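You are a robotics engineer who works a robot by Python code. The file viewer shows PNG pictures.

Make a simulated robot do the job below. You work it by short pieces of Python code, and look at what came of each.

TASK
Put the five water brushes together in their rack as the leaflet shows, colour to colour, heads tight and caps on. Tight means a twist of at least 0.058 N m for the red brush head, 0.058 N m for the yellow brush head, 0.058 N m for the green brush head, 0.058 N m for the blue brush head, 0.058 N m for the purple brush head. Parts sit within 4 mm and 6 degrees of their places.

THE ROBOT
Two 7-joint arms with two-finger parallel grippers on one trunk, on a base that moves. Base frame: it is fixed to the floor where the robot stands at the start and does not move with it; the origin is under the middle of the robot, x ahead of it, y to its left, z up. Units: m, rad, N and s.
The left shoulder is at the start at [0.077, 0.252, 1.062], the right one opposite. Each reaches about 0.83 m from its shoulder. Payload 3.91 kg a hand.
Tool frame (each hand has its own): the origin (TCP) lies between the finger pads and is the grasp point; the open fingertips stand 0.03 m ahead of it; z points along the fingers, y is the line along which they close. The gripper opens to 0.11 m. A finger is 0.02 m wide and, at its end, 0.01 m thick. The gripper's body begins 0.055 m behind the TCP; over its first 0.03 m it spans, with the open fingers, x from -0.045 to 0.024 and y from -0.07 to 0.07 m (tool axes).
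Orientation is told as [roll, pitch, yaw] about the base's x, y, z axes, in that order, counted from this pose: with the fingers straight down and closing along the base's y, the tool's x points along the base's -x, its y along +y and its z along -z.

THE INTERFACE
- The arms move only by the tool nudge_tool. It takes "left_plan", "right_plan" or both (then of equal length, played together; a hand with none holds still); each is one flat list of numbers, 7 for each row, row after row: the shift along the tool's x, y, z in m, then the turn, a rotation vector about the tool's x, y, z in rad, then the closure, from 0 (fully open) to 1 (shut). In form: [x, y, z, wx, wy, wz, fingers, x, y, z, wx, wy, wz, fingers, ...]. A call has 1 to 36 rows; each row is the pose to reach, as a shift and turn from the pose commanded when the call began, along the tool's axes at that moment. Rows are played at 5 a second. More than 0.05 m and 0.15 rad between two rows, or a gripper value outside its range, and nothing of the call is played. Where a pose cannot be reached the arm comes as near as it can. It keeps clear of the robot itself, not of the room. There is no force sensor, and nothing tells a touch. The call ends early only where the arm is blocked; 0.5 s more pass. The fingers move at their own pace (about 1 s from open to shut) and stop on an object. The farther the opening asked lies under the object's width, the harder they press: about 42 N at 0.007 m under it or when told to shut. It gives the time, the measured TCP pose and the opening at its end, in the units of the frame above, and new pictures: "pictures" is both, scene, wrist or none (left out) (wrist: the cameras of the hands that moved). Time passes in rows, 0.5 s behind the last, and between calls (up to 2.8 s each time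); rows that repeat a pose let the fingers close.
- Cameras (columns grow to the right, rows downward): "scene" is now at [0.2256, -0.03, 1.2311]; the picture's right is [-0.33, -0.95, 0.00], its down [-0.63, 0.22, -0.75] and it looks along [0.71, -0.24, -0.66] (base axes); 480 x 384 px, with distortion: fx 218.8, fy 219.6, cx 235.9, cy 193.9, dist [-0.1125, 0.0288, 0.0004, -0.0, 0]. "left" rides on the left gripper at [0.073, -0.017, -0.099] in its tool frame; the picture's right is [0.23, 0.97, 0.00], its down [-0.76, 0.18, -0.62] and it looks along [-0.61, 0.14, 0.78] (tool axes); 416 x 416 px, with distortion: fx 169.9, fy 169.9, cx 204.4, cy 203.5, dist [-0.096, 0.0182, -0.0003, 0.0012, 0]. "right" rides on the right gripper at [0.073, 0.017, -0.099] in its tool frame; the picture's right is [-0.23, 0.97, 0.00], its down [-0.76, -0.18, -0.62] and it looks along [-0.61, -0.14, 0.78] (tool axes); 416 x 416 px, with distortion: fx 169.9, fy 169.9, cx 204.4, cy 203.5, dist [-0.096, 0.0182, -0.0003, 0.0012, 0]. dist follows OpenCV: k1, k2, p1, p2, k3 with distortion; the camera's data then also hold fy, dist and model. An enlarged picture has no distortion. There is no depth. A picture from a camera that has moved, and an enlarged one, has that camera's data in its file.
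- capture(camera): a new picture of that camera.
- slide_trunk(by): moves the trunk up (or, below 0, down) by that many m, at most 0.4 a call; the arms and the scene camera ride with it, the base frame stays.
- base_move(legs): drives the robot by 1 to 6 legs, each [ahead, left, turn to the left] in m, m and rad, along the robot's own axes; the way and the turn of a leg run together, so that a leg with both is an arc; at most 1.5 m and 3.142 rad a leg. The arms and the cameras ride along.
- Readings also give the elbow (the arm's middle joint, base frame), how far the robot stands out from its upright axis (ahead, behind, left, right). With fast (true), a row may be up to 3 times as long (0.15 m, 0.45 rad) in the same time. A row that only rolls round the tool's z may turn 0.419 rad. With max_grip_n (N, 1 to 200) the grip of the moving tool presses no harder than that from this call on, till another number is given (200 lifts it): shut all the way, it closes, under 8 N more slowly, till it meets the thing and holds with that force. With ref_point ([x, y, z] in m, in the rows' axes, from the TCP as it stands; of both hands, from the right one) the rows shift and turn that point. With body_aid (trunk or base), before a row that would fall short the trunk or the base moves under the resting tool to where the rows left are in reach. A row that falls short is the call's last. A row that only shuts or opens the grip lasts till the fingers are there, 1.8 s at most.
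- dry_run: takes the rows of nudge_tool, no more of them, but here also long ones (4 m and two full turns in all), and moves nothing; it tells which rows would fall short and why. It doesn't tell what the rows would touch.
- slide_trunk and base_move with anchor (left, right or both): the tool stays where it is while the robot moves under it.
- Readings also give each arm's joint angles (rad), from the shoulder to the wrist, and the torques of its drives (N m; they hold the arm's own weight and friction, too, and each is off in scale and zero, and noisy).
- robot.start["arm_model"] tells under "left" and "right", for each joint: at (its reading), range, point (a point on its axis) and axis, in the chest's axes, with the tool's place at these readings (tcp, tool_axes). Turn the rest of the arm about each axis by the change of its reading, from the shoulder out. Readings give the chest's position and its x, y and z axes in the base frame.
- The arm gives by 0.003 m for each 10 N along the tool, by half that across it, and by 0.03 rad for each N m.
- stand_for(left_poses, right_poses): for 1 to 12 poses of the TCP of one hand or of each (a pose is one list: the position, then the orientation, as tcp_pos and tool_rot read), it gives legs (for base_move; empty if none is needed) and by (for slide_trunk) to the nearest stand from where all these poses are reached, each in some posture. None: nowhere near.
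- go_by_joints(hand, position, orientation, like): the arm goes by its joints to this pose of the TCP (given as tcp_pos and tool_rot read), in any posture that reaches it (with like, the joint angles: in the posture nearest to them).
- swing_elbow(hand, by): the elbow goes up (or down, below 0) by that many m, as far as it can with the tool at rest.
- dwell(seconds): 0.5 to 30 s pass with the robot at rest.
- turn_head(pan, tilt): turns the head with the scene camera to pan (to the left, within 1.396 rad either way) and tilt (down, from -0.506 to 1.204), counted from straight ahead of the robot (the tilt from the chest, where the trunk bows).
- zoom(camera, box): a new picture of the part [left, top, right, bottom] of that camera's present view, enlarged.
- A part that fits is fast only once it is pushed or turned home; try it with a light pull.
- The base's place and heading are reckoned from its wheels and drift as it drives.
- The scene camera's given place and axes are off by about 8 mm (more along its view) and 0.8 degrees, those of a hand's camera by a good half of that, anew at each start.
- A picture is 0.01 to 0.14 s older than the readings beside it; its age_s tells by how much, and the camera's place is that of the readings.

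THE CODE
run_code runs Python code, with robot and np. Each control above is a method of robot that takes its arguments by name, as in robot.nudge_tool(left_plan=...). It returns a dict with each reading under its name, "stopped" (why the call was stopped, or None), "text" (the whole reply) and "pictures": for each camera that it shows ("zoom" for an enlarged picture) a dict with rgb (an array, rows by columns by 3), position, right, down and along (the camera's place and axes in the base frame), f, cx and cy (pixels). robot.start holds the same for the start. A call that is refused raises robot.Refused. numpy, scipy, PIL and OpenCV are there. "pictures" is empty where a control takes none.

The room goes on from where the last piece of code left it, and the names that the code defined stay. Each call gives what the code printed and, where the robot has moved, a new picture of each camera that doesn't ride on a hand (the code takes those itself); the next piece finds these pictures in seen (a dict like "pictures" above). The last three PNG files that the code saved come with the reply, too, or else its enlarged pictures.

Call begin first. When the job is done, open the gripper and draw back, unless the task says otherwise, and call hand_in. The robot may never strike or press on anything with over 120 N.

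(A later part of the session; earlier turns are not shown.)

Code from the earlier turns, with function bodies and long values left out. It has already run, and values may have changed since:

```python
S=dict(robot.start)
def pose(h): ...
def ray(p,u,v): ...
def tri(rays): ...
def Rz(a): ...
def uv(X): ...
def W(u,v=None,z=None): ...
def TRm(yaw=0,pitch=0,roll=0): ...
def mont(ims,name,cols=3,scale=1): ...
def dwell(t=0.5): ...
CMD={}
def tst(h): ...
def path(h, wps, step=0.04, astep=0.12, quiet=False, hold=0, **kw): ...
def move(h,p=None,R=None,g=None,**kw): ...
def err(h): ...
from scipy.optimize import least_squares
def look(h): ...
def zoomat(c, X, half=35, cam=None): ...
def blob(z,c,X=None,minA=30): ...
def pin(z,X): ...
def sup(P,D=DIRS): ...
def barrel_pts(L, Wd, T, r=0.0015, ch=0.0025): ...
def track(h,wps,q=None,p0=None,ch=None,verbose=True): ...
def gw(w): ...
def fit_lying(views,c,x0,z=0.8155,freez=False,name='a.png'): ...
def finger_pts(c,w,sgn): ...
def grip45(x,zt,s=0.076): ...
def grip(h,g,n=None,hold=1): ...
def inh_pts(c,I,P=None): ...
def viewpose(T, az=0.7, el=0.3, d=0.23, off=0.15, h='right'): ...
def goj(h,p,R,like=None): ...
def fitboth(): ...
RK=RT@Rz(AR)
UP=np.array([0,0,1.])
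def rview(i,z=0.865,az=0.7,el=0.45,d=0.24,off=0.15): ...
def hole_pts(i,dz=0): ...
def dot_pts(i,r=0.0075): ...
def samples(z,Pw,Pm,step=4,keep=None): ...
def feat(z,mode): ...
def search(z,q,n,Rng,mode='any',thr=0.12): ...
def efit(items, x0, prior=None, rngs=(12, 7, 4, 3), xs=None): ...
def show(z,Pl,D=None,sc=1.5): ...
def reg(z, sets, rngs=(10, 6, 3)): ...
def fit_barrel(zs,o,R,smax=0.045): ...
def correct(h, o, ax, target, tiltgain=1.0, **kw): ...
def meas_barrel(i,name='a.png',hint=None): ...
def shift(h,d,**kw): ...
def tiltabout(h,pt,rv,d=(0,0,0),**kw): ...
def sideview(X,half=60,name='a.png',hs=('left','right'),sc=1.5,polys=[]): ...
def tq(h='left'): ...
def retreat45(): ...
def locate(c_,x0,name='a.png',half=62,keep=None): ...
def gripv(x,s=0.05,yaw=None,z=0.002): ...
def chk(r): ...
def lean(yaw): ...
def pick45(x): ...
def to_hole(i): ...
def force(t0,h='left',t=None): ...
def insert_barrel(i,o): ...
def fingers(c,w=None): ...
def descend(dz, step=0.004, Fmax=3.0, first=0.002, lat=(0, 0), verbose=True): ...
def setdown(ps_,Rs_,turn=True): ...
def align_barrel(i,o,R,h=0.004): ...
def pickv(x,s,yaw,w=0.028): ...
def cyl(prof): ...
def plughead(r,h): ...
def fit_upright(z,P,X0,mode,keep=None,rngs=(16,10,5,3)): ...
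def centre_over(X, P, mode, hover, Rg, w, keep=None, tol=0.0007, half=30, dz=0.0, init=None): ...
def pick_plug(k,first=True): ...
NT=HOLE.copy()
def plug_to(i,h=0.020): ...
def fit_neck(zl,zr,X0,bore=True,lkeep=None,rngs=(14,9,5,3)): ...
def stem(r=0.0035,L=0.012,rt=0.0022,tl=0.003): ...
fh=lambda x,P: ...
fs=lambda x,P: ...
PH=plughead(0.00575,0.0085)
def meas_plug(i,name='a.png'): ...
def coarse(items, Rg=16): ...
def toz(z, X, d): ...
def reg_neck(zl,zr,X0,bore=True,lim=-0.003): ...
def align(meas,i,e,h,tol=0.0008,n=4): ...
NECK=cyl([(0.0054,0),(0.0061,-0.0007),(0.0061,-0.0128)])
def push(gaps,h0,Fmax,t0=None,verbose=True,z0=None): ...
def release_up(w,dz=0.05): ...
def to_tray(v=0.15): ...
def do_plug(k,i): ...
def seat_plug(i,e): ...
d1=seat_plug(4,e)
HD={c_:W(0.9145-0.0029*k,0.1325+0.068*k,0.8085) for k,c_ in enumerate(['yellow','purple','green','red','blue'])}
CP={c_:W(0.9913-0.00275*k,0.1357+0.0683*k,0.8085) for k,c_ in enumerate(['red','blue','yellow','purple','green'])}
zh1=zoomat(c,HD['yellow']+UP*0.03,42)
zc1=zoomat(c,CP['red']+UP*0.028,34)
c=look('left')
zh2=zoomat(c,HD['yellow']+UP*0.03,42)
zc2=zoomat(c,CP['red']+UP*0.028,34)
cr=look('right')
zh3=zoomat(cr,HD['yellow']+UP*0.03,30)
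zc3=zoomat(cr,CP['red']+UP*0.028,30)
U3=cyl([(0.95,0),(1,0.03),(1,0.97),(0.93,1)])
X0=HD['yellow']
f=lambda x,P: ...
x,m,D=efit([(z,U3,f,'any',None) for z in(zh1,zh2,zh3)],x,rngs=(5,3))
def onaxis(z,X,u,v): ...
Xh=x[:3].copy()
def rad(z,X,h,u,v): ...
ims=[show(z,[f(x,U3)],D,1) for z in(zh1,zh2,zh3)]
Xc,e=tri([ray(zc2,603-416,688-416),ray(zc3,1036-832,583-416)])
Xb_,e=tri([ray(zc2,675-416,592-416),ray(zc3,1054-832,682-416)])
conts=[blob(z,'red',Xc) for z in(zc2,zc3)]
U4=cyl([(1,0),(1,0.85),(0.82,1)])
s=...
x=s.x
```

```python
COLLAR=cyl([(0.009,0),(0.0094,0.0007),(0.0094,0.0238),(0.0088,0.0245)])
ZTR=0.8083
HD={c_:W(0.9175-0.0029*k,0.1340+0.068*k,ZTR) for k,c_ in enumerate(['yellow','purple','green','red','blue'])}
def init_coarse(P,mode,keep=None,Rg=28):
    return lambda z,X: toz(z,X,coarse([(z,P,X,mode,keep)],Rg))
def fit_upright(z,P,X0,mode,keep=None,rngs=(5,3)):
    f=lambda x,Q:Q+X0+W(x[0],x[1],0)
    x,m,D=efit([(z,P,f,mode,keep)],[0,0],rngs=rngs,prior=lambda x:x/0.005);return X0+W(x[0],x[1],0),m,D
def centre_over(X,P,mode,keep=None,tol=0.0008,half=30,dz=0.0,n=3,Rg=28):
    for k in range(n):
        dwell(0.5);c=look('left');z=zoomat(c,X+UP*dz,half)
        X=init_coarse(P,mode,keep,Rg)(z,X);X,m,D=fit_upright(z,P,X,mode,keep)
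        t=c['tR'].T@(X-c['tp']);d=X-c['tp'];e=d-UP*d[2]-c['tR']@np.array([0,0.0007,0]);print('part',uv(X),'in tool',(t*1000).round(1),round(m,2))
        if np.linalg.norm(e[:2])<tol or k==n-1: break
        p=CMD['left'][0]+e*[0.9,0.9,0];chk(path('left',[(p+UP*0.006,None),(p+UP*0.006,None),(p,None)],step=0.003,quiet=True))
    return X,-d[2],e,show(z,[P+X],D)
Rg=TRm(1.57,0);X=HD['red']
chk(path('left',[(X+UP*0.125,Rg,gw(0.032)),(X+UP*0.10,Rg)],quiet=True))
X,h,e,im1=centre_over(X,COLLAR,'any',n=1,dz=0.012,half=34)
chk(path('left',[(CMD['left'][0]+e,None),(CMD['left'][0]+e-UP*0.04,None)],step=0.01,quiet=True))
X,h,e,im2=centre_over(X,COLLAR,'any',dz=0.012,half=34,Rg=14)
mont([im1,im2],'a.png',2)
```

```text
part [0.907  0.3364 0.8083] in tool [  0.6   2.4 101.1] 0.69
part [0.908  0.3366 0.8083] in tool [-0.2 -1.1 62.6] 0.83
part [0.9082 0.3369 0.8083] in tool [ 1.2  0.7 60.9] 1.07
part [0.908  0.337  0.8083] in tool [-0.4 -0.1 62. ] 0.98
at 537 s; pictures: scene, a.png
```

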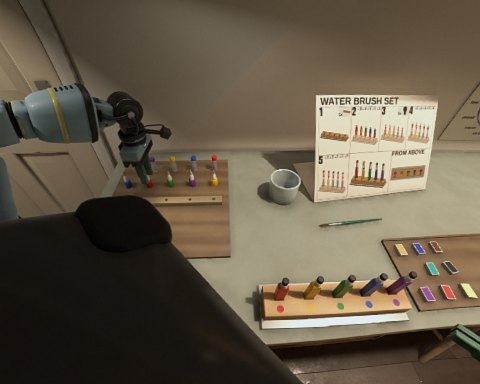

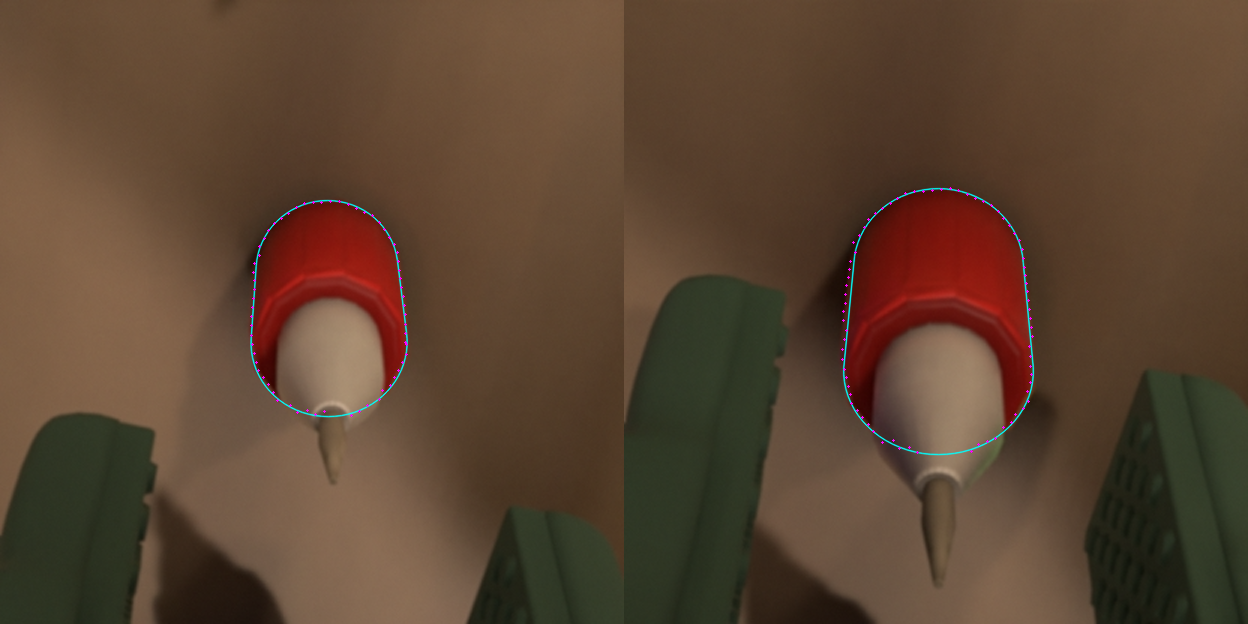

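```python
def take_upright(h,e,ztool,n,wr,lift=0.03):
    chk(move('left',CMD['left'][0]+e*0.6-UP*(h-ztool),step=0.005,quiet=True));tst('left')
    grip('left',1.0,n);assert wr[0]<S['left_grip_width']<wr[1]
    t0=tq();chk(shift('left',[0,0,0.006],step=0.002,quiet=True));print('pull',force(t0).round(1))
    chk(shift('left',[0,0,lift-0.006],step=0.006,quiet=True))
take_upright(h,e,0.037,14,(0.016,0.021))
c=look('left');z=zoomat(c,c['tp']+c['tR']@[0,0,0.025],42);zr=zoomat(look('right'),c['tp']+c['tR']@[0,0,0.037],30)
mont([show(z,[COLLAR+c['tp']+c['tR']@[0,0.0007,0.037]]),show(zr,[])],'a.png',2)
```

```text
left uvz [0.9077 0.3374 0.8458] rpy [ 0.005 -0.001  1.567] w 0.0316 q [1.745, 1.74, -1.527, 1.798, -1.576, 1.29, -0.716] 
width 0.0189
pull [ 0.5  0.4 -0.5]
at 542 s; pictures: scene, a.png
```

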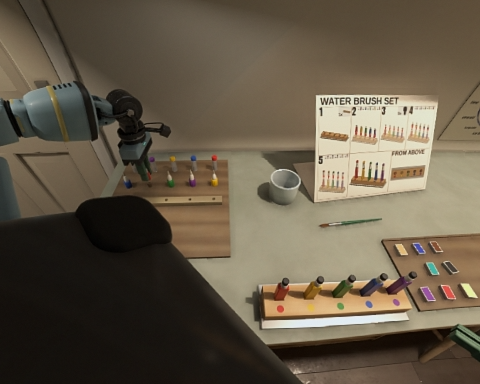

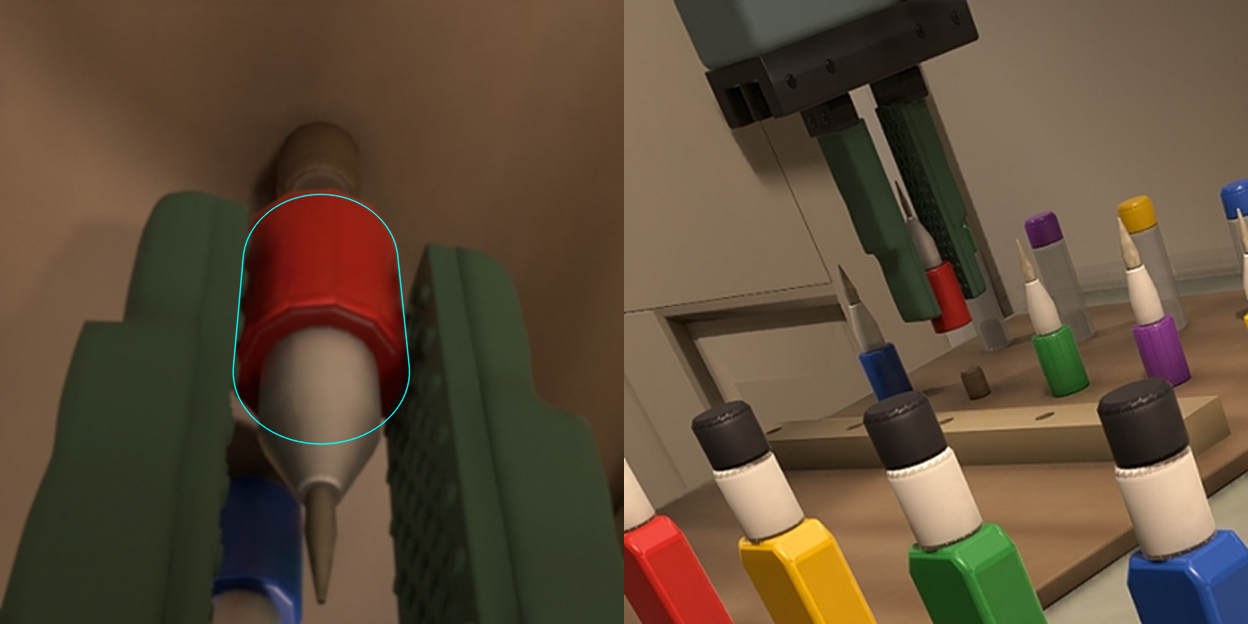

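```python
YS=3.4
def head_to(i,yaw=YS,h=0.028,zt=0.037):
    rview(i,z=0.915,el=0.25,d=0.22,off=0.1)
    p=CMD['left'][0].copy();p[2]=0.97;Rr=TRm(yaw,0)
    t=NT[i]+UP*(zt+h)
    a=t+W(0.05,0,0);a[2]=1.02;b=t.copy();b[2]=1.02
    chk(path('left',[(p,None),(W(0.70,0.05,1.02),TRm((1.57+yaw)/2,0)),(a,Rr),(b,Rr)],quiet=True));return t,Rr
t,Rr=head_to(0);dwell(0.5);tst('left')
cl=look('left');zb=zoomat(look('right'),cl['tp']+cl['tR']@[0,0,0.034],26)
chk(move('left',t,Rr,step=0.008));dwell(0.5)
cl=look('left');cr=look('right');zl=zoomat(cl,NT[0]+UP*0.02,36);zr=zoomat(cr,NT[0]+UP*0.016,32)
mont([show(zb,[]),show(zl,[]),show(zr,[])],'a.png',2)
```

```text
left uvz [ 0.5605 -0.0177  1.0208] rpy [ 0.002  0.    -2.888] w 0.0189 q [2.065, 0.529, -1.215, 2.229, -1.36, 1.852, 2.782] 
left uvz [ 0.5618 -0.0171  0.9759] rpy [ 0.002  0.    -2.888] w 0.0189 q [2.112, 0.571, -1.396, 2.265, -1.428, 1.7, 2.759]
at 551 s; pictures: scene, a.png
```

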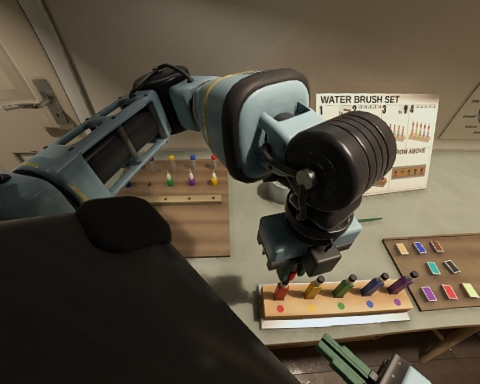

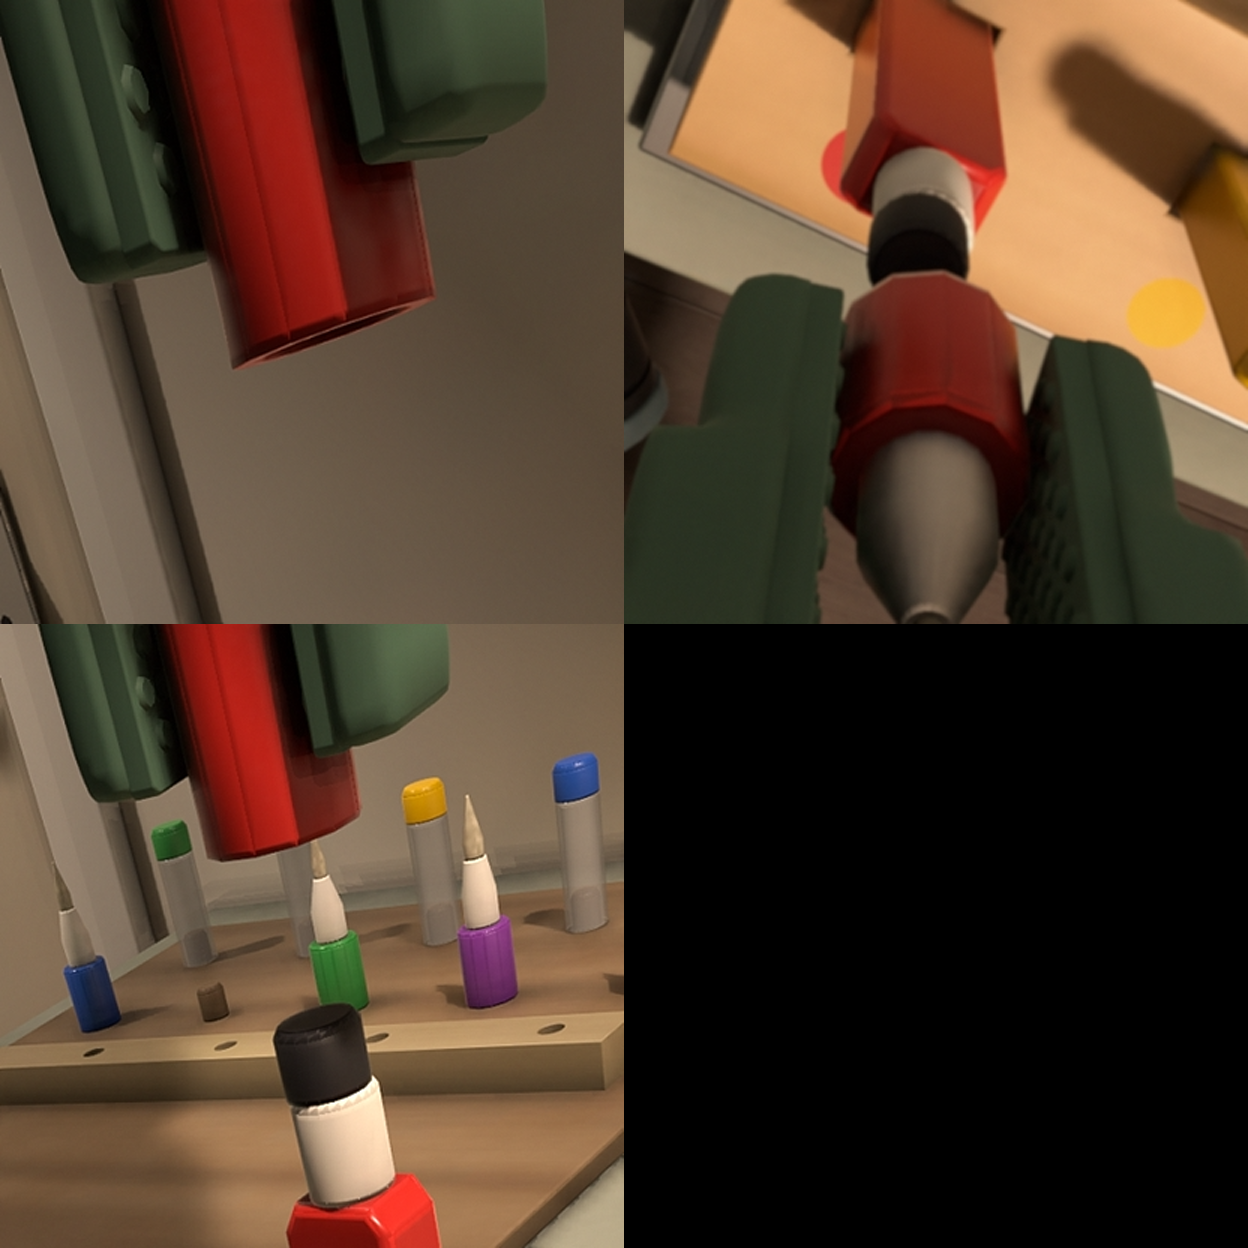

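```python
COLLAR=cyl([(0.0095,0),(0.0095,0.0238),(0.0088,0.0245)])
def reg_items(zl,zr,X0,itl,itr,Rg=20):
    X1=toz(zl,X0,coarse([(zl,P,X0,mo,k) for P,mo,k in itl],Rg))
    f=lambda x,P:P+X1+W(x[0],x[1],0)
    x,m,D=efit([(zl,P,f,mo,k) for P,mo,k in itl],[0,0],rngs=(4,3),prior=lambda x:x/0.003);N=X1+W(x[0],x[1],0)
    d0=coarse([(zr,P,N,mo,k) for P,mo,k in itr],Rg)
    g=lambda x,P:P+N+d0+x[0]*zr['right']+x[1]*zr['down']
    x,m2,D2=efit([(zr,P,g,mo,k) for P,mo,k in itr],[0,0],rngs=(4,3),prior=lambda x:x/0.003)
    sh=d0+x[0]*zr['right']+x[1]*zr['down'];zr['position']=zr['position']-sh
    return N,(round(float(m),2),round(float(m2),2),(np.array([sh@zr['right'],sh@zr['down']])*1000).round(1).tolist()),D+D2
HIN=np.array([0,0.0007,0.037])
def meas_head(i,name='a.png'):
    global HIN
    cl=look('left');cr=look('right');zl=zoomat(cl,NT[i]+UP*0.014,36);zr=zoomat(cr,NT[i]+UP*0.010,30)
    tw=zl['position']-NT[i];tw[2]=0;tw/=np.linalg.norm(tw)
    N,info,D=reg_items(zl,zr,NT[i],[(NECK,'bright',lambda X,n:X[:,2]<-0.002),(PH,'dark',lambda X,n:(X[:,2]<0.005)&(X@tw>-0.002))],[(NECK,'bright',lambda X,n:X[:,2]<-0.001),(PH,'dark',None)])
    P0=cl['tp']+cl['tR']@HIN;f=lambda x,P:P+P0+x
    x,m,D2=efit([(zl,COLLAR,f,'any',lambda X,n:X[:,2]<0.012),(zr,COLLAR,f,'any',lambda X,n:X[:,2]<0.0065)],np.zeros(3),rngs=(12,7,4,3),prior=lambda x:x/0.002)
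    P=P0+x;ti=cl['tR'].T@(P-cl['tp']);print('neck',uv(N),info,'head in tool',(ti*1000).round(1),round(m,2),'offset',(RK.T@(P-N)*1000).round(2))
    HIN=0.5*HIN+0.5*ti
    ims=[show(z,[NECK+N,PH+N,COLLAR+P],D+D2) for z in(zl,zr)]
    if name: mont(ims,name,2)
    return P-N,N,ims
e,N,ims=meas_head(0,None)
e,ims2=align(meas_head,0,e,0.015,tol=0.0007)
mont(ims+ims2,'a.png',2,0.9)
```

```text
neck [ 0.5622 -0.0168  0.9108] (0.79, 0.55, [-0.0, 0.4]) head in tool [ 0.5  0.2 36.5] 0.31 offset [ 0.65 -0.35 28.28]
neck [ 0.5623 -0.018   0.9108] (0.65, 0.48, [-0.8, 0.4]) head in tool [-0.2  0.5 37.9] 0.36 offset [-0.69  0.35 16.13]
neck [ 0.5626 -0.018   0.9108] (0.66, 0.52, [-1.1, 0.6]) head in tool [-0.   0.5 37.5] 0.44 offset [ 0.78 -0.76 14.82]
neck [ 0.5623 -0.0185  0.9108] (0.65, 0.47, [-1.3, 0.5]) head in tool [ 0.   0.5 37.5] 0.38 offset [-0.2  -0.23 14.08]
at 557 s; pictures: scene, a.png
```

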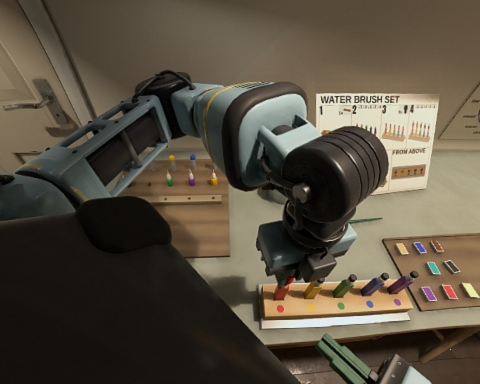

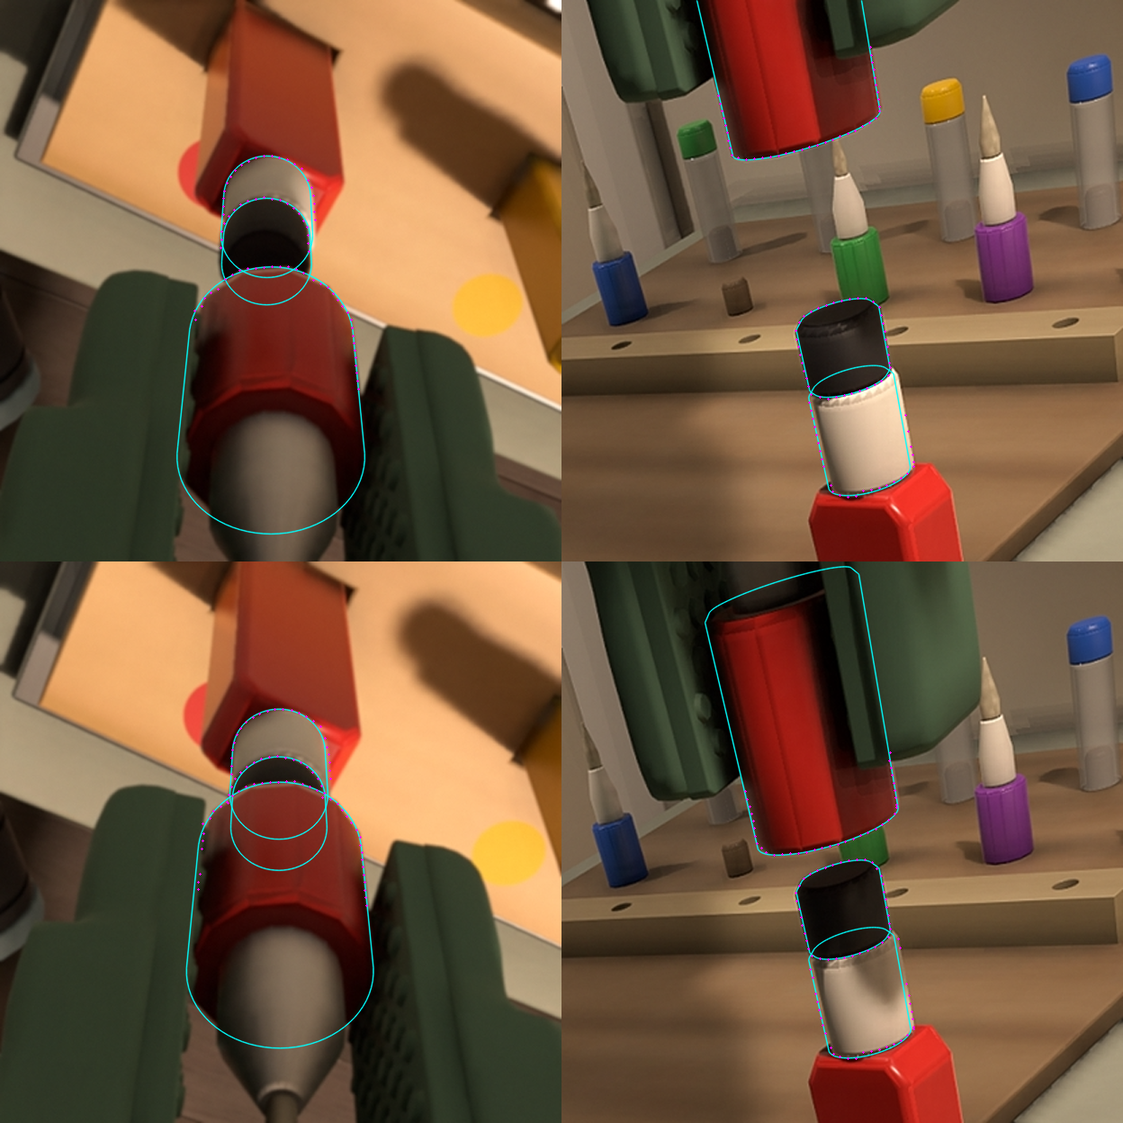

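```python
g,F,t0,z0=push([0.010,0.007,0.004,0.001,-0.001,-0.003,-0.005,-0.007,-0.009,-0.0105,-0.012,-0.0135,-0.015],e[2],3.5)
zr=zoomat(look('right'),NT[0]-UP*0.004,30);zl=zoomat(look('left'),NT[0],36)
mont([show(zl,[]),show(zr,[])],'a.png',2)
```

```text
(10.0, [0.0, 0.0, 0.0], 9.9)
(7.0, [-0.0, -0.1, -0.0], 8.5)
(4.0, [-0.4, 0.2, 0.4], 5.2)
(1.0, [-0.2, -0.0, 1.4], 1.3)
(-1.0, [0.4, 0.3, 2.1], 0.2)
(-3.0, [-0.3, 0.4, 8.2], -0.1)
at 562 s; pictures: scene, a.png
```

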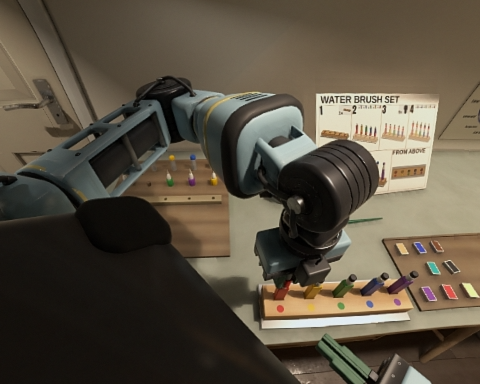

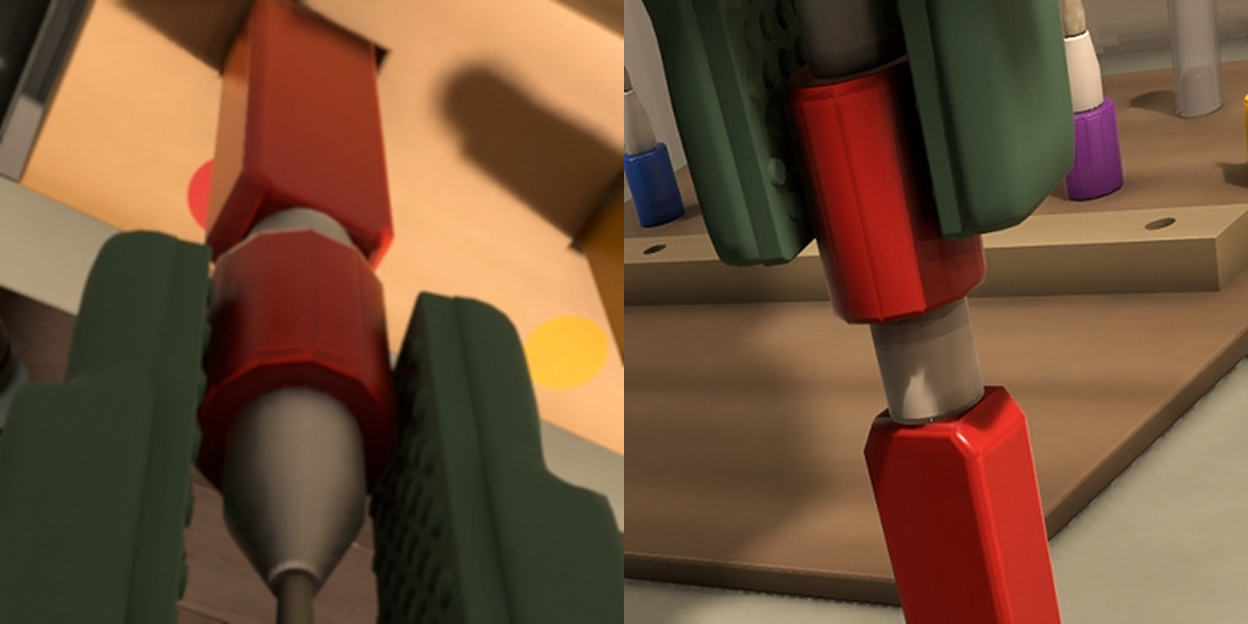

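```python
g,F,t0,z0=push([-0.0015],0,99,t0,z0=z0)
BB=barrel_pts(0.088,0.0187,0.0127,0.002)@(RK@np.array([[0,1,0],[-1,0,0],[0,0,1.]])).T-UP*0.1015
def meas_on(i,name='a.png',part=None):
    cl=look('left');cr=look('right');zl=zoomat(cl,NT[i]-UP*0.003,36);zr=zoomat(cr,NT[i]-UP*0.006,30)
    kb=lambda X,n:(X[:,2]>-0.035)&(X[:,2]<-0.0145)
    N,info,D=reg_items(zl,zr,NT[i],[(BB,'any',kb),(NECK,'bright',lambda X,n:X[:,2]<-0.012)],[(BB,'any',kb),(NECK,'any',lambda X,n:X[:,2]<-0.004)],14)
    P0=cl['tp']+cl['tR']@HIN;f=lambda x,P:P+P0+x
    x,m,D2=efit([(zl,COLLAR,f,'any',lambda X,n:X[:,2]<0.012),(zr,COLLAR,f,'any',lambda X,n:X[:,2]<0.0065)],np.zeros(3),rngs=(12,7,4,3),prior=lambda x:x/0.002)
    P=P0+x;ti=cl['tR'].T@(P-cl['tp']);print('neck',uv(N),info,'head in tool',(ti*1000).round(1),round(m,2),'offset',(RK.T@(P-N)*1000).round(2))
    ims=[show(z,[NECK+N,BB+N,COLLAR+P],D+D2) for z in(zl,zr)]
    if name: mont(ims,name,2)
    return P-N,N,ims
e,N,ims=meas_on(0)
```

```text
(-1.5, [-0.1, -0.5, 0.4], 0.9)
neck [ 0.5615 -0.0177  0.9108] (0.43, 0.48, [-0.1, 0.6]) head in tool [ 0.2  0.4 36.2] 0.6 offset [0.03 0.86 0.4 ]
at 562 s; pictures: scene, a.png
```

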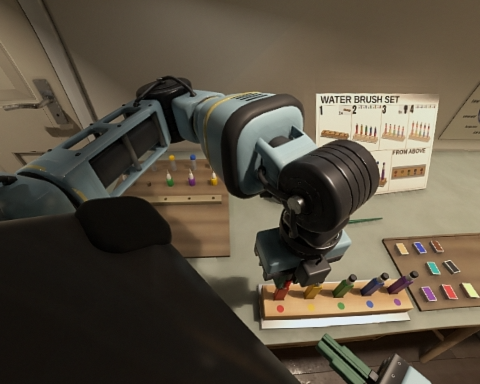

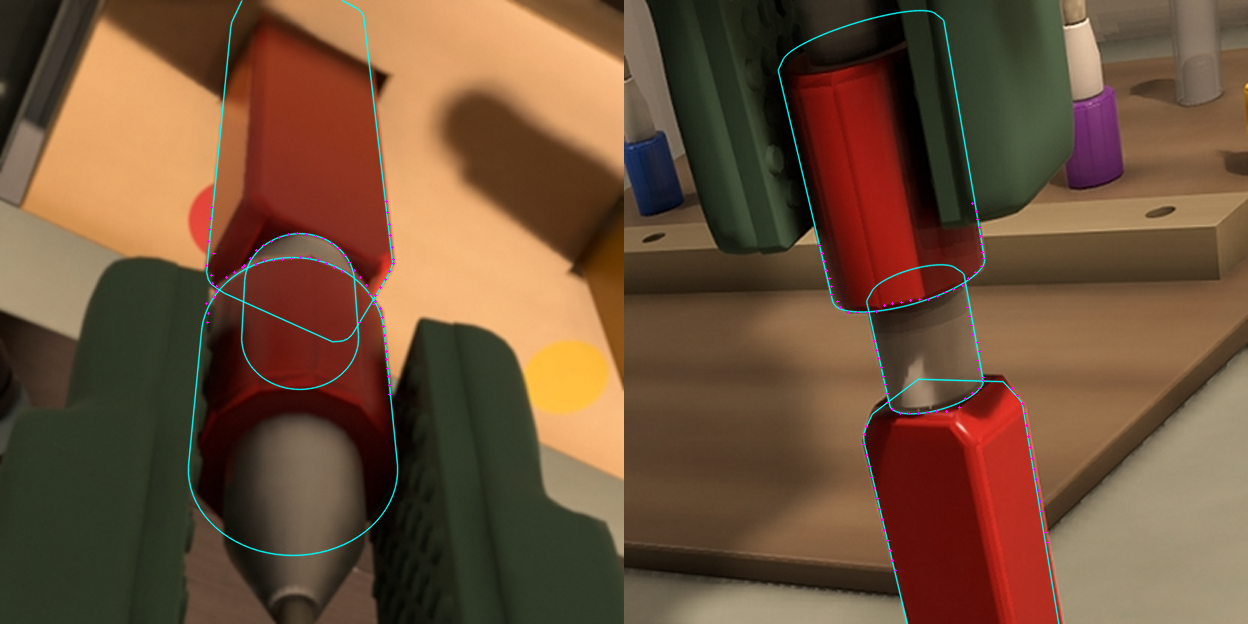

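```python
chk(shift('left',[0,0,0.0035],quiet=True));chk(shift('left',[0,-0.001,0],quiet=True,hold=1));dwell(0.5)
e,N,ims=meas_on(0,None)
g,F,t0,z0=push([0.001,-0.001,-0.0025,-0.004,-0.006,-0.008,-0.0095,-0.011,-0.0125,-0.014,-0.0155],0,3.5,t0,z0=z0)
e,N,ims=meas_on(0)
```

```text
neck [ 0.563  -0.0175  0.9108] (0.43, 0.63, [-0.5, 0.8]) head in tool [-0.2  0.5 36.9] 0.43 offset [-0.71 -0.47  3.63]
(1.0, [0.0, -0.0, -0.0], 4.4)
(-1.0, [-0.3, -0.2, 1.0], 0.6)
(-2.5, [-0.1, 0.4, 1.7], -1.8)
(-4.0, [-0.5, -0.5, 1.9], -3.1)
(-6.0, [-0.3, 0.2, 1.4], -4.9)
(-8.0, [-0.5, 0.1, 1.2], -6.3)
(-9.5, [0.6, 0.2, 2.0], -7.3)
(-11.0, [0.3, 0.6, 4.9], -7.4)
neck [ 0.5631 -0.0175  0.9108] (0.38, 0.61, [-0.2, 1.1]) head in tool [ 0.4  0.4 36.8] 0.41 offset [-1.11 -0.64 -7.87]
at 568 s; pictures: scene, a.png
```

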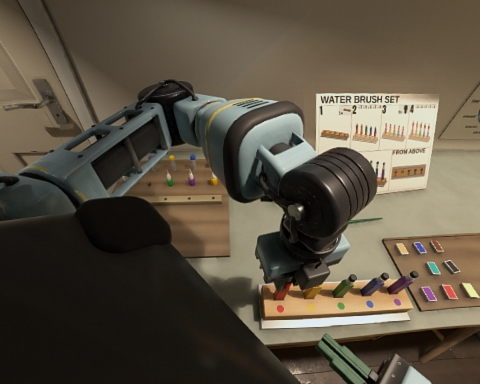

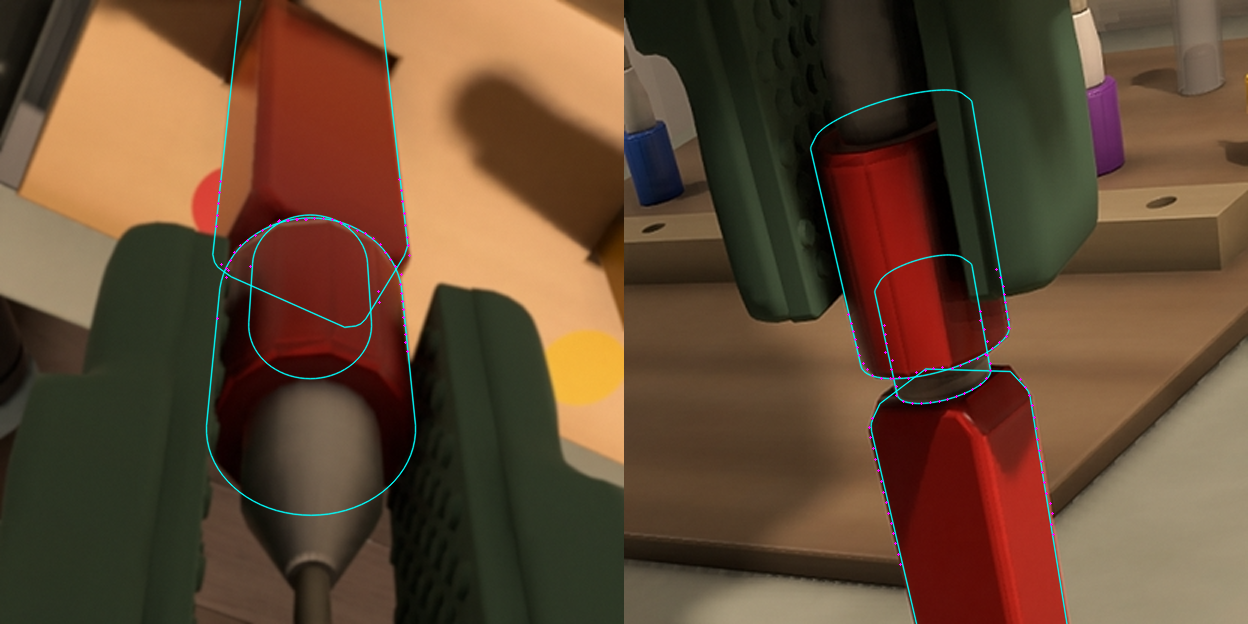

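```python
def avgtq(n=4):
    T=[tq()]
    for _ in range(n-1): dwell(0.5);T.append(tq())
    return np.array(T)
def turn(a,dz=0.0,astep=0.14,**kw):
    p,R=CMD['left'];return chk(move('left',p+UP*dz,Rz(-a)@R,astep=astep,quiet=True,**kw))
T=avgtq(8);print('rest',T[:,6],T[:,6].mean(),T[:,6].std())
def rshot(i,half=26,dz=-0.006): return zoomat(look('right'),NT[i]+UP*dz,half)
shots=[rshot(0)];tot=0
for k in range(5):
    turn(0.6,-0.0002);tot+=0.6;T=avgtq(4)
    print(round(tot,2),'t7',T[:,6].mean().round(3),'F',force(t0,t=T.mean(0)).round(1),'z',round((pose('left')[0][2]-z0)*1000,1),'err',err('left'),'w',S['left_grip_width'],'q7',S['left_joint angles'][6])
    shots.append(rshot(0))
mont([z['rgb'] for z in shots],'a.png',3)
```

```text
rest [-0.02  0.04  0.01  0.04  0.    0.03 -0.04 -0.02] 0.005000000000000001 0.0282842712474619
0.6 t7 0.012 F [0.3 0.2 6.1] z -7.7 err (array([-0.4,  0.4,  3.5]), array([ 2.8, -4.2, -1. ])) w 0.0189 q7 2.164
1.2 t7 0.035 F [ 0.3 -0.1  6.2] z -8.7 err (array([-0. ,  0.3,  2.7]), array([ 3.6,  0.1, -4. ])) w 0.0189 q7 1.555
1.8 t7 -0.002 F [ 0.6 -0.3  6.8] z -9.0 err (array([-0.2,  0.2,  2.6]), array([ 4. , -0.9, -3. ])) w 0.0189 q7 0.955
2.4 t7 -0.008 F [ 0.5 -0.4  3.4] z -9.0 err (array([0.1, 0.3, 2.8]), array([ 5.5,  1.2, -4. ])) w 0.0189 q7 0.354
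3.0 t7 -0.022 F [0.4 0.2 7.1] z -8.6 err (array([0.3, 0.6, 3.4]), array([ 1.7, -1.5, -1. ])) w 0.0189 q7 -0.239
at 586 s; pictures: scene, a.png
```

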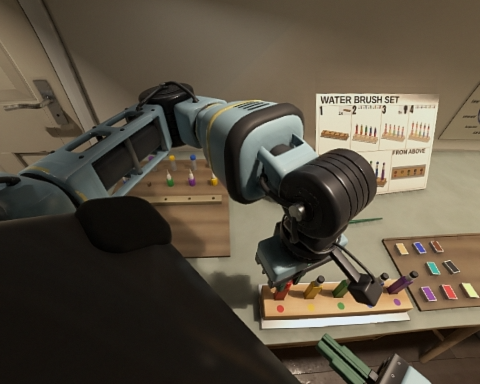

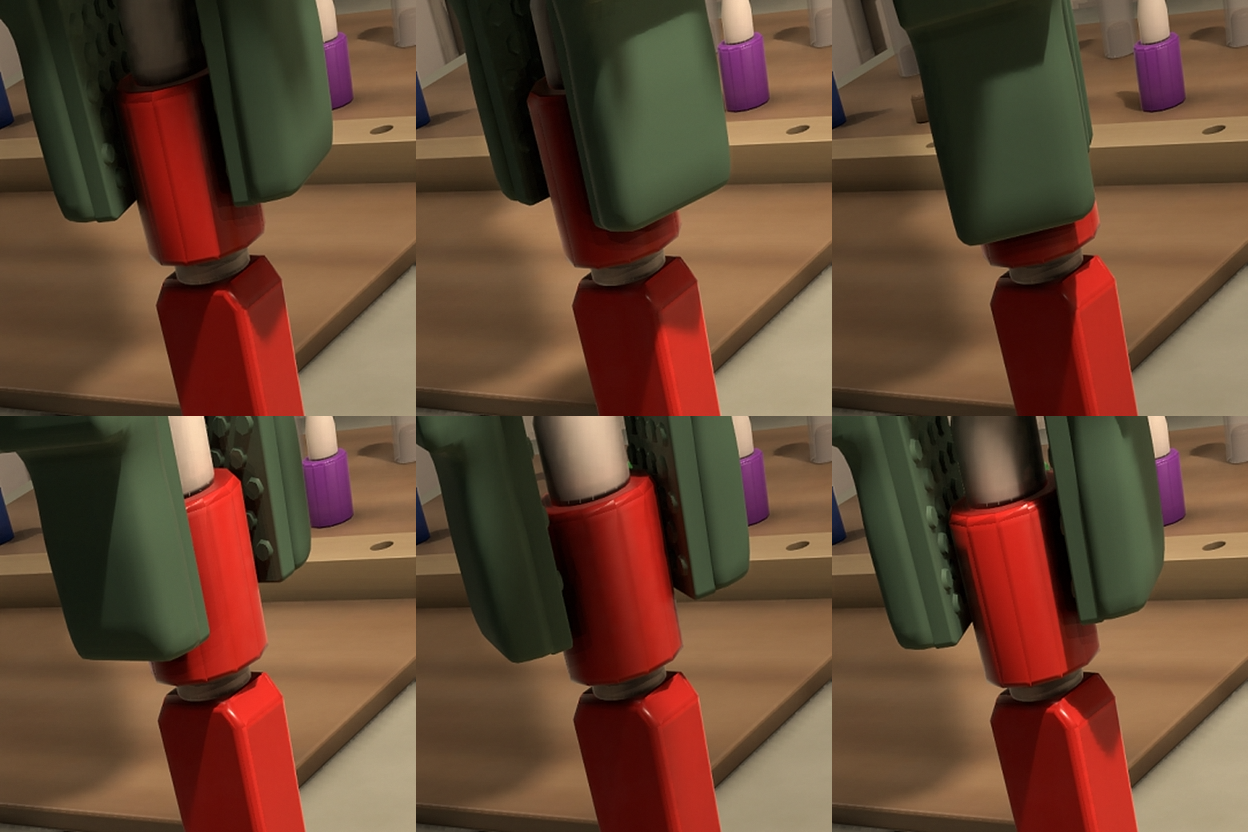

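```python
shots=[]
for k in range(3):
    turn(0.85,-0.0002);tot+=0.85;T=avgtq(4)
    print(round(tot,2),'t7',T[:,6].mean().round(3),'F',force(t0,t=T.mean(0)).round(1),'z',round((pose('left')[0][2]-z0)*1000,1),'err',err('left'),'w',S['left_grip_width'],'q7',S['left_joint angles'][6])
    shots.append(rshot(0))
pc=CMD['left'][0].copy()
chk(shift('left',[0,0,0.006],step=0.002,quiet=True));print('pull',force(t0));shots.append(rshot(0))
chk(shift('left',[0,0,-0.004],step=0.002,quiet=True));print(force(t0));shots.append(rshot(0))
mont([z['rgb'] for z in shots],'a.png',3)
```

```text
3.85 t7 -0.003 F [0.5 0.1 6.9] z -9.7 err (array([-1.3,  1.3,  2.5]), array([ 2.7, -3.5, -4. ])) w 0.0189 q7 -1.089
4.7 t7 -0.028 F [ 0.2 -0.2  7. ] z -10.0 err (array([-0.9,  1.1,  2.4]), array([ 3.4, -1.1, -3. ])) w 0.0189 q7 -1.943
5.55 t7 0.005 F [ 0.4 -0.4  4.2] z -10.1 err (array([-1. ,  1.3,  2.5]), array([ 3.6, -3.6, -1. ])) w 0.0189 q7 -2.787
pull [ 0.5478 -0.7194 -1.0247]
[1.8977 0.313  0.8369]
at 597 s; pictures: scene, a.png
```

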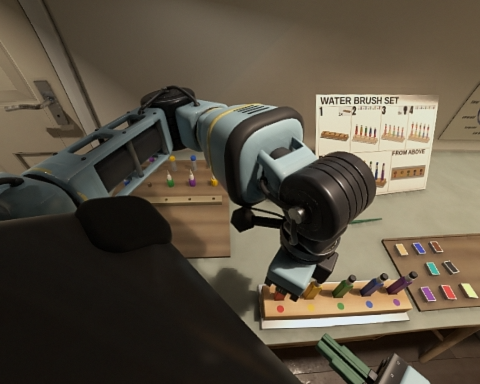

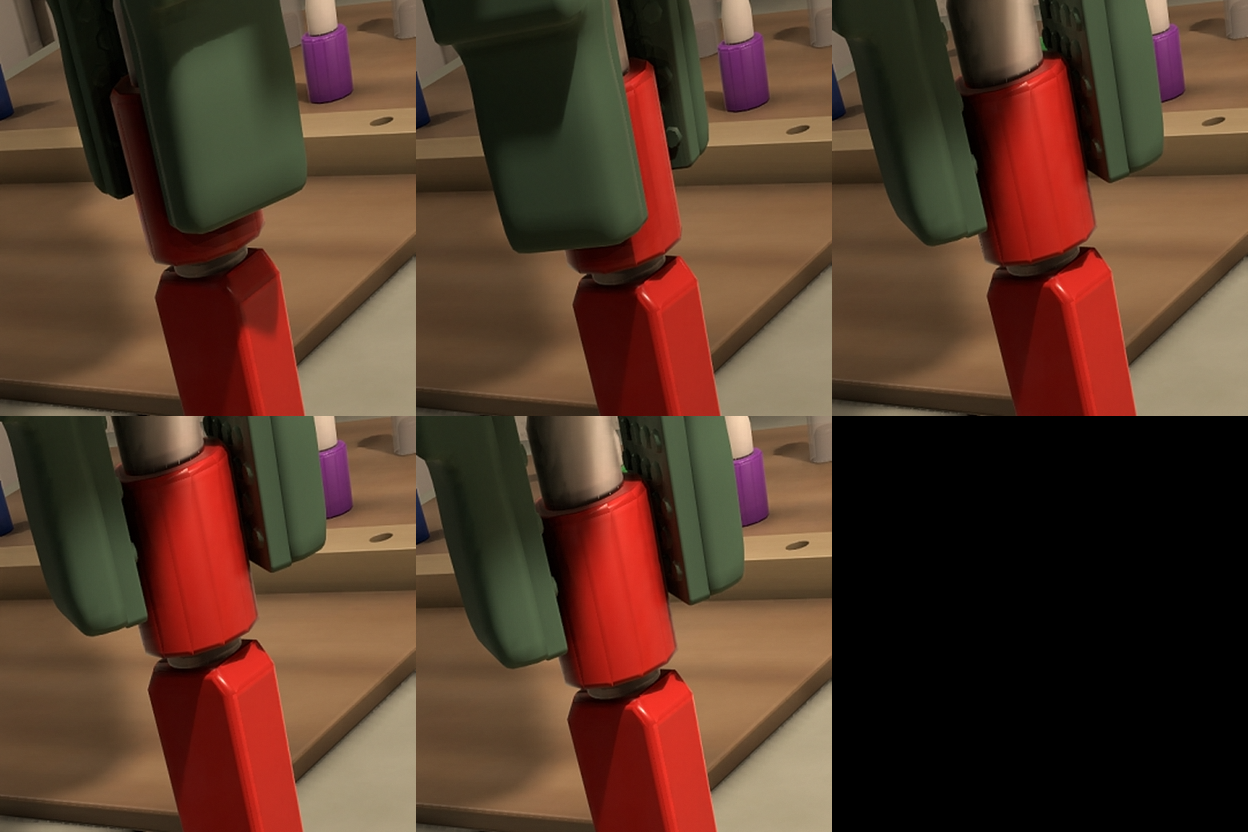

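```python
def rewind(a,n,dz=0.0):
    grip('left',gw(0.029));turn(-a,dz,astep=0.35);grip('left',1.0,n,hold=3)
rewind(5.236,6)
T=avgtq(6);print('rest t7',T[:,6].mean());t1=T.mean(0)
def lshot(): 
    c=look('left');return zoomat(c,c['tp']+c['tR']@[0,0,0.026],26)
shots=[];tot2=0
for k in range(6):
    turn(0.52,-0.0003);tot2+=0.52;T=avgtq(4)
    print(round(tot2,2),'t7',T[:,6].mean().round(3),'F',force(t0,t=T.mean(0)).round(1),'z',round((pose('left')[0][2]-z0)*1000,1),'yaw err',err('left')[1][2],'w',S['left_grip_width'],'q7',S['left_joint angles'][6])
    shots.append((lshot(),rshot(0)))
    if abs(T[:,6].mean())>0.07: break
mont([s_[0]['rgb'] for s_ in shots[-3:]]+[s_[1]['rgb'] for s_ in shots[-3:]],'a.png',3)
```

```text
width 0.0289
!! ['left hand out of reach, approached as far as the arm can: row 1 (row 1: joint 7 at its end (1 is at the shoulder); short by 0.001 m and 0.122 rad)']
left uvz [ 0.5627 -0.0181  0.9387] rpy [-0.007  0.001 -2.376] w 0.0289 q [1.988, 0.571, -1.422, 2.278, -1.555, 1.696, -3.016] 
Traceback (most recent call last):
  File "code89", line 4, in <module>
    rewind(5.236,6)
    ~~~~~~^^^^^^^^^
  File "code89", line 3, in rewind
    grip('left',gw(0.029));turn(-a,dz,astep=0.35);grip('left',1.0,n,hold=3)
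                           ~~~~^^^^^^^^^^^^^^^^^^
  File "code87", line 7, in turn
    p,R=CMD['left'];return chk(move('left',p+UP*dz,Rz(-a)@R,astep=astep,quiet=True,**kw))
                           ~~~^^^^^^^^^^^^^^^^^^^^^^^^^^^^^^^^^^^^^^^^^^^^^^^^^^^^^^^^^^^
  File "code41", line 4, in chk
    if r['bad']: raise RuntimeError('move fell short')
                 ^^^^^^^^^^^^^^^^^^^^^^^^^^^^^^^^^^^^^
RuntimeError: move fell short
at 599 s; pictures: scene
```

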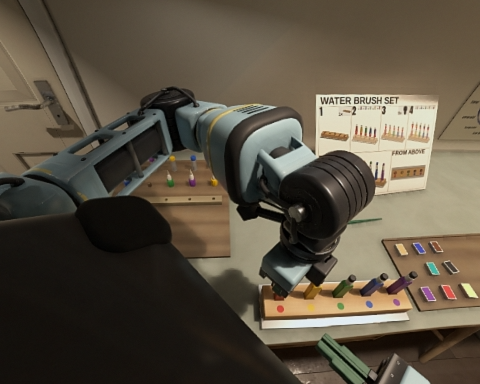

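```python
def turn(a,dz=0.0,astep=0.14,**kw):
    p,R=CMD['left'];n=int(np.ceil(abs(a)/1.4))
    return chk(path('left',[(p+UP*dz*k/n,Rz(-a*k/n)@R) for k in range(1,n+1)],astep=astep,quiet=True,**kw))
chk(move('left',None,TRm(-2.25,0),quiet=True))
turn(-(3.086+2.25),0,astep=0.35);dwell(0.5);tst('left')
e,N,ims=meas_on(0)
print(RK.T@(CMD['left'][0]-pc)*1000)
```

```text
left uvz [ 0.5617 -0.0186  0.9379] rpy [ 0.002 -0.001  3.088] w 0.0289 q [1.986, 0.572, -1.426, 2.281, -1.564, 1.691, 2.45] 
neck [ 0.5647 -0.0194  0.9108] (1.18, 0.54, [-2.7, 1.4]) head in tool [ 0.4  0.2 38.1] 0.54 offset [ -2.5    0.13 -10.88]
[0.544  0.4582 3.8165]
at 603 s; pictures: scene, a.png
```

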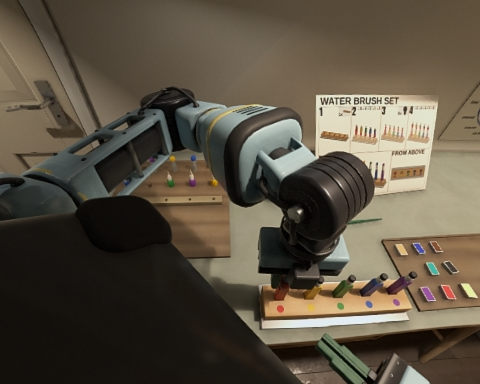

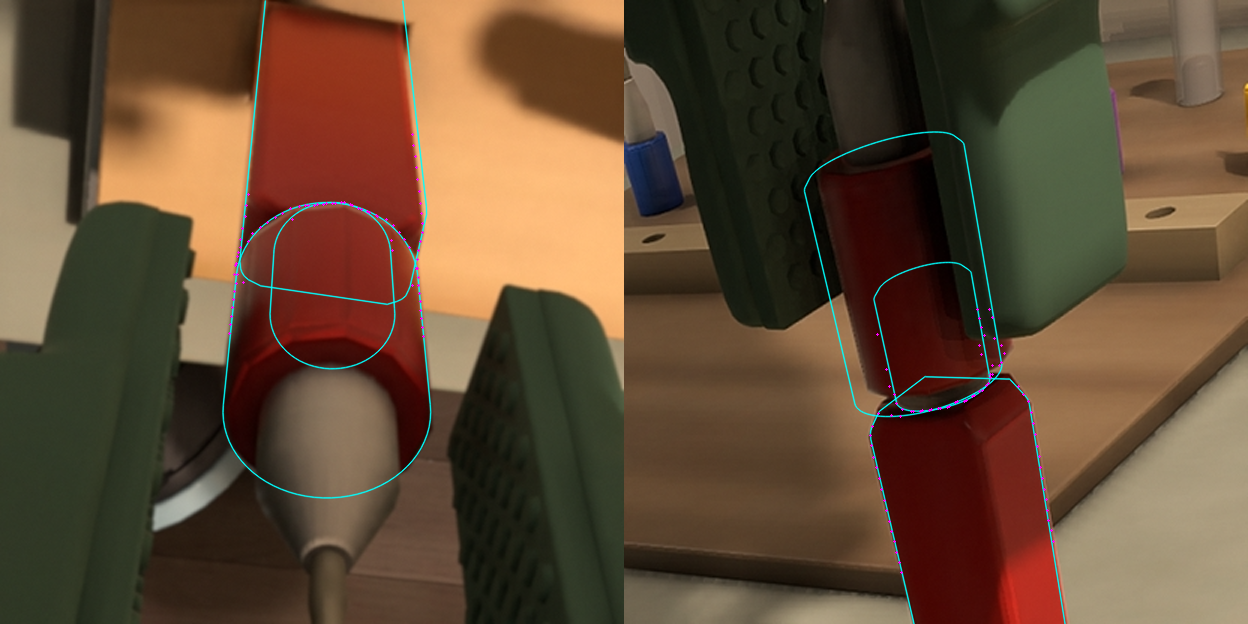

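```python
grip('left',1.0,6,hold=3)
T=avgtq(6);print('rest t7',T[:,6].mean());t1=T.mean(0)
def lshot(): 
    c=look('left');return zoomat(c,c['tp']+c['tR']@[0,0,0.026],26)
shots=[(lshot(),rshot(0))];tot2=0
for k in range(10):
    turn(0.52,-0.00025);tot2+=0.52;T=avgtq(4)
    print(round(tot2,2),'t7',T[:,6].mean().round(3),'F',force(t0,t=T.mean(0)).round(1),'z',round((pose('left')[0][2]-z0)*1000,1),'yaw err',err('left')[1][2],'w',S['left_grip_width'],'q7',S['left_joint angles'][6])
    shots.append((lshot(),rshot(0)))
    if abs(T[:,6].mean())>0.07: break
mont([s_[0]['rgb'] for s_ in shots[-3:]]+[s_[1]['rgb'] for s_ in shots[-3:]],'a.png',3)
```

```text
width 0.0188
rest t7 0.008333333333333333
0.52 t7 0.023 F [ 0.1 -0.4 -0.4] z -9.7 yaw err 5.0 w 0.0188 q7 1.932
1.04 t7 0.018 F [0.5 0.2 1. ] z -8.6 yaw err 3.0 w 0.0188 q7 1.415
1.56 t7 0.0 F [0.6 0.4 3.3] z -9.0 yaw err -1.0 w 0.0188 q7 0.892
2.08 t7 0.02 F [ 0.2 -0.   3.7] z -11.0 yaw err 3.0 w 0.0187 q7 0.374
2.6 t7 0.042 F [0.4 0.4 0.8] z -10.9 yaw err 5.0 w 0.0187 q7 -0.141
3.12 t7 0.01 F [ 0.5 -0.2 -0. ] z -10.9 yaw err 3.0 w 0.0187 q7 -0.665
3.64 t7 0.04 F [ 0.3 -0.2  0.7] z -9.3 yaw err 3.0 w 0.0188 q7 -1.182
4.16 t7 0.003 F [ 0.3 -0.4  0.2] z -10.7 yaw err 3.0 w 0.0186 q7 -1.703
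4.68 t7 0.012 F [ 0.4 -0.3  0.8] z -10.6 yaw err 5.0 w 0.0186 q7 -2.222
5.2 t7 0.028 F [-0.  -0.6  0. ] z -11.1 yaw err 6.0 w 0.0186 q7 -2.742
at 634 s; pictures: scene, a.png
```

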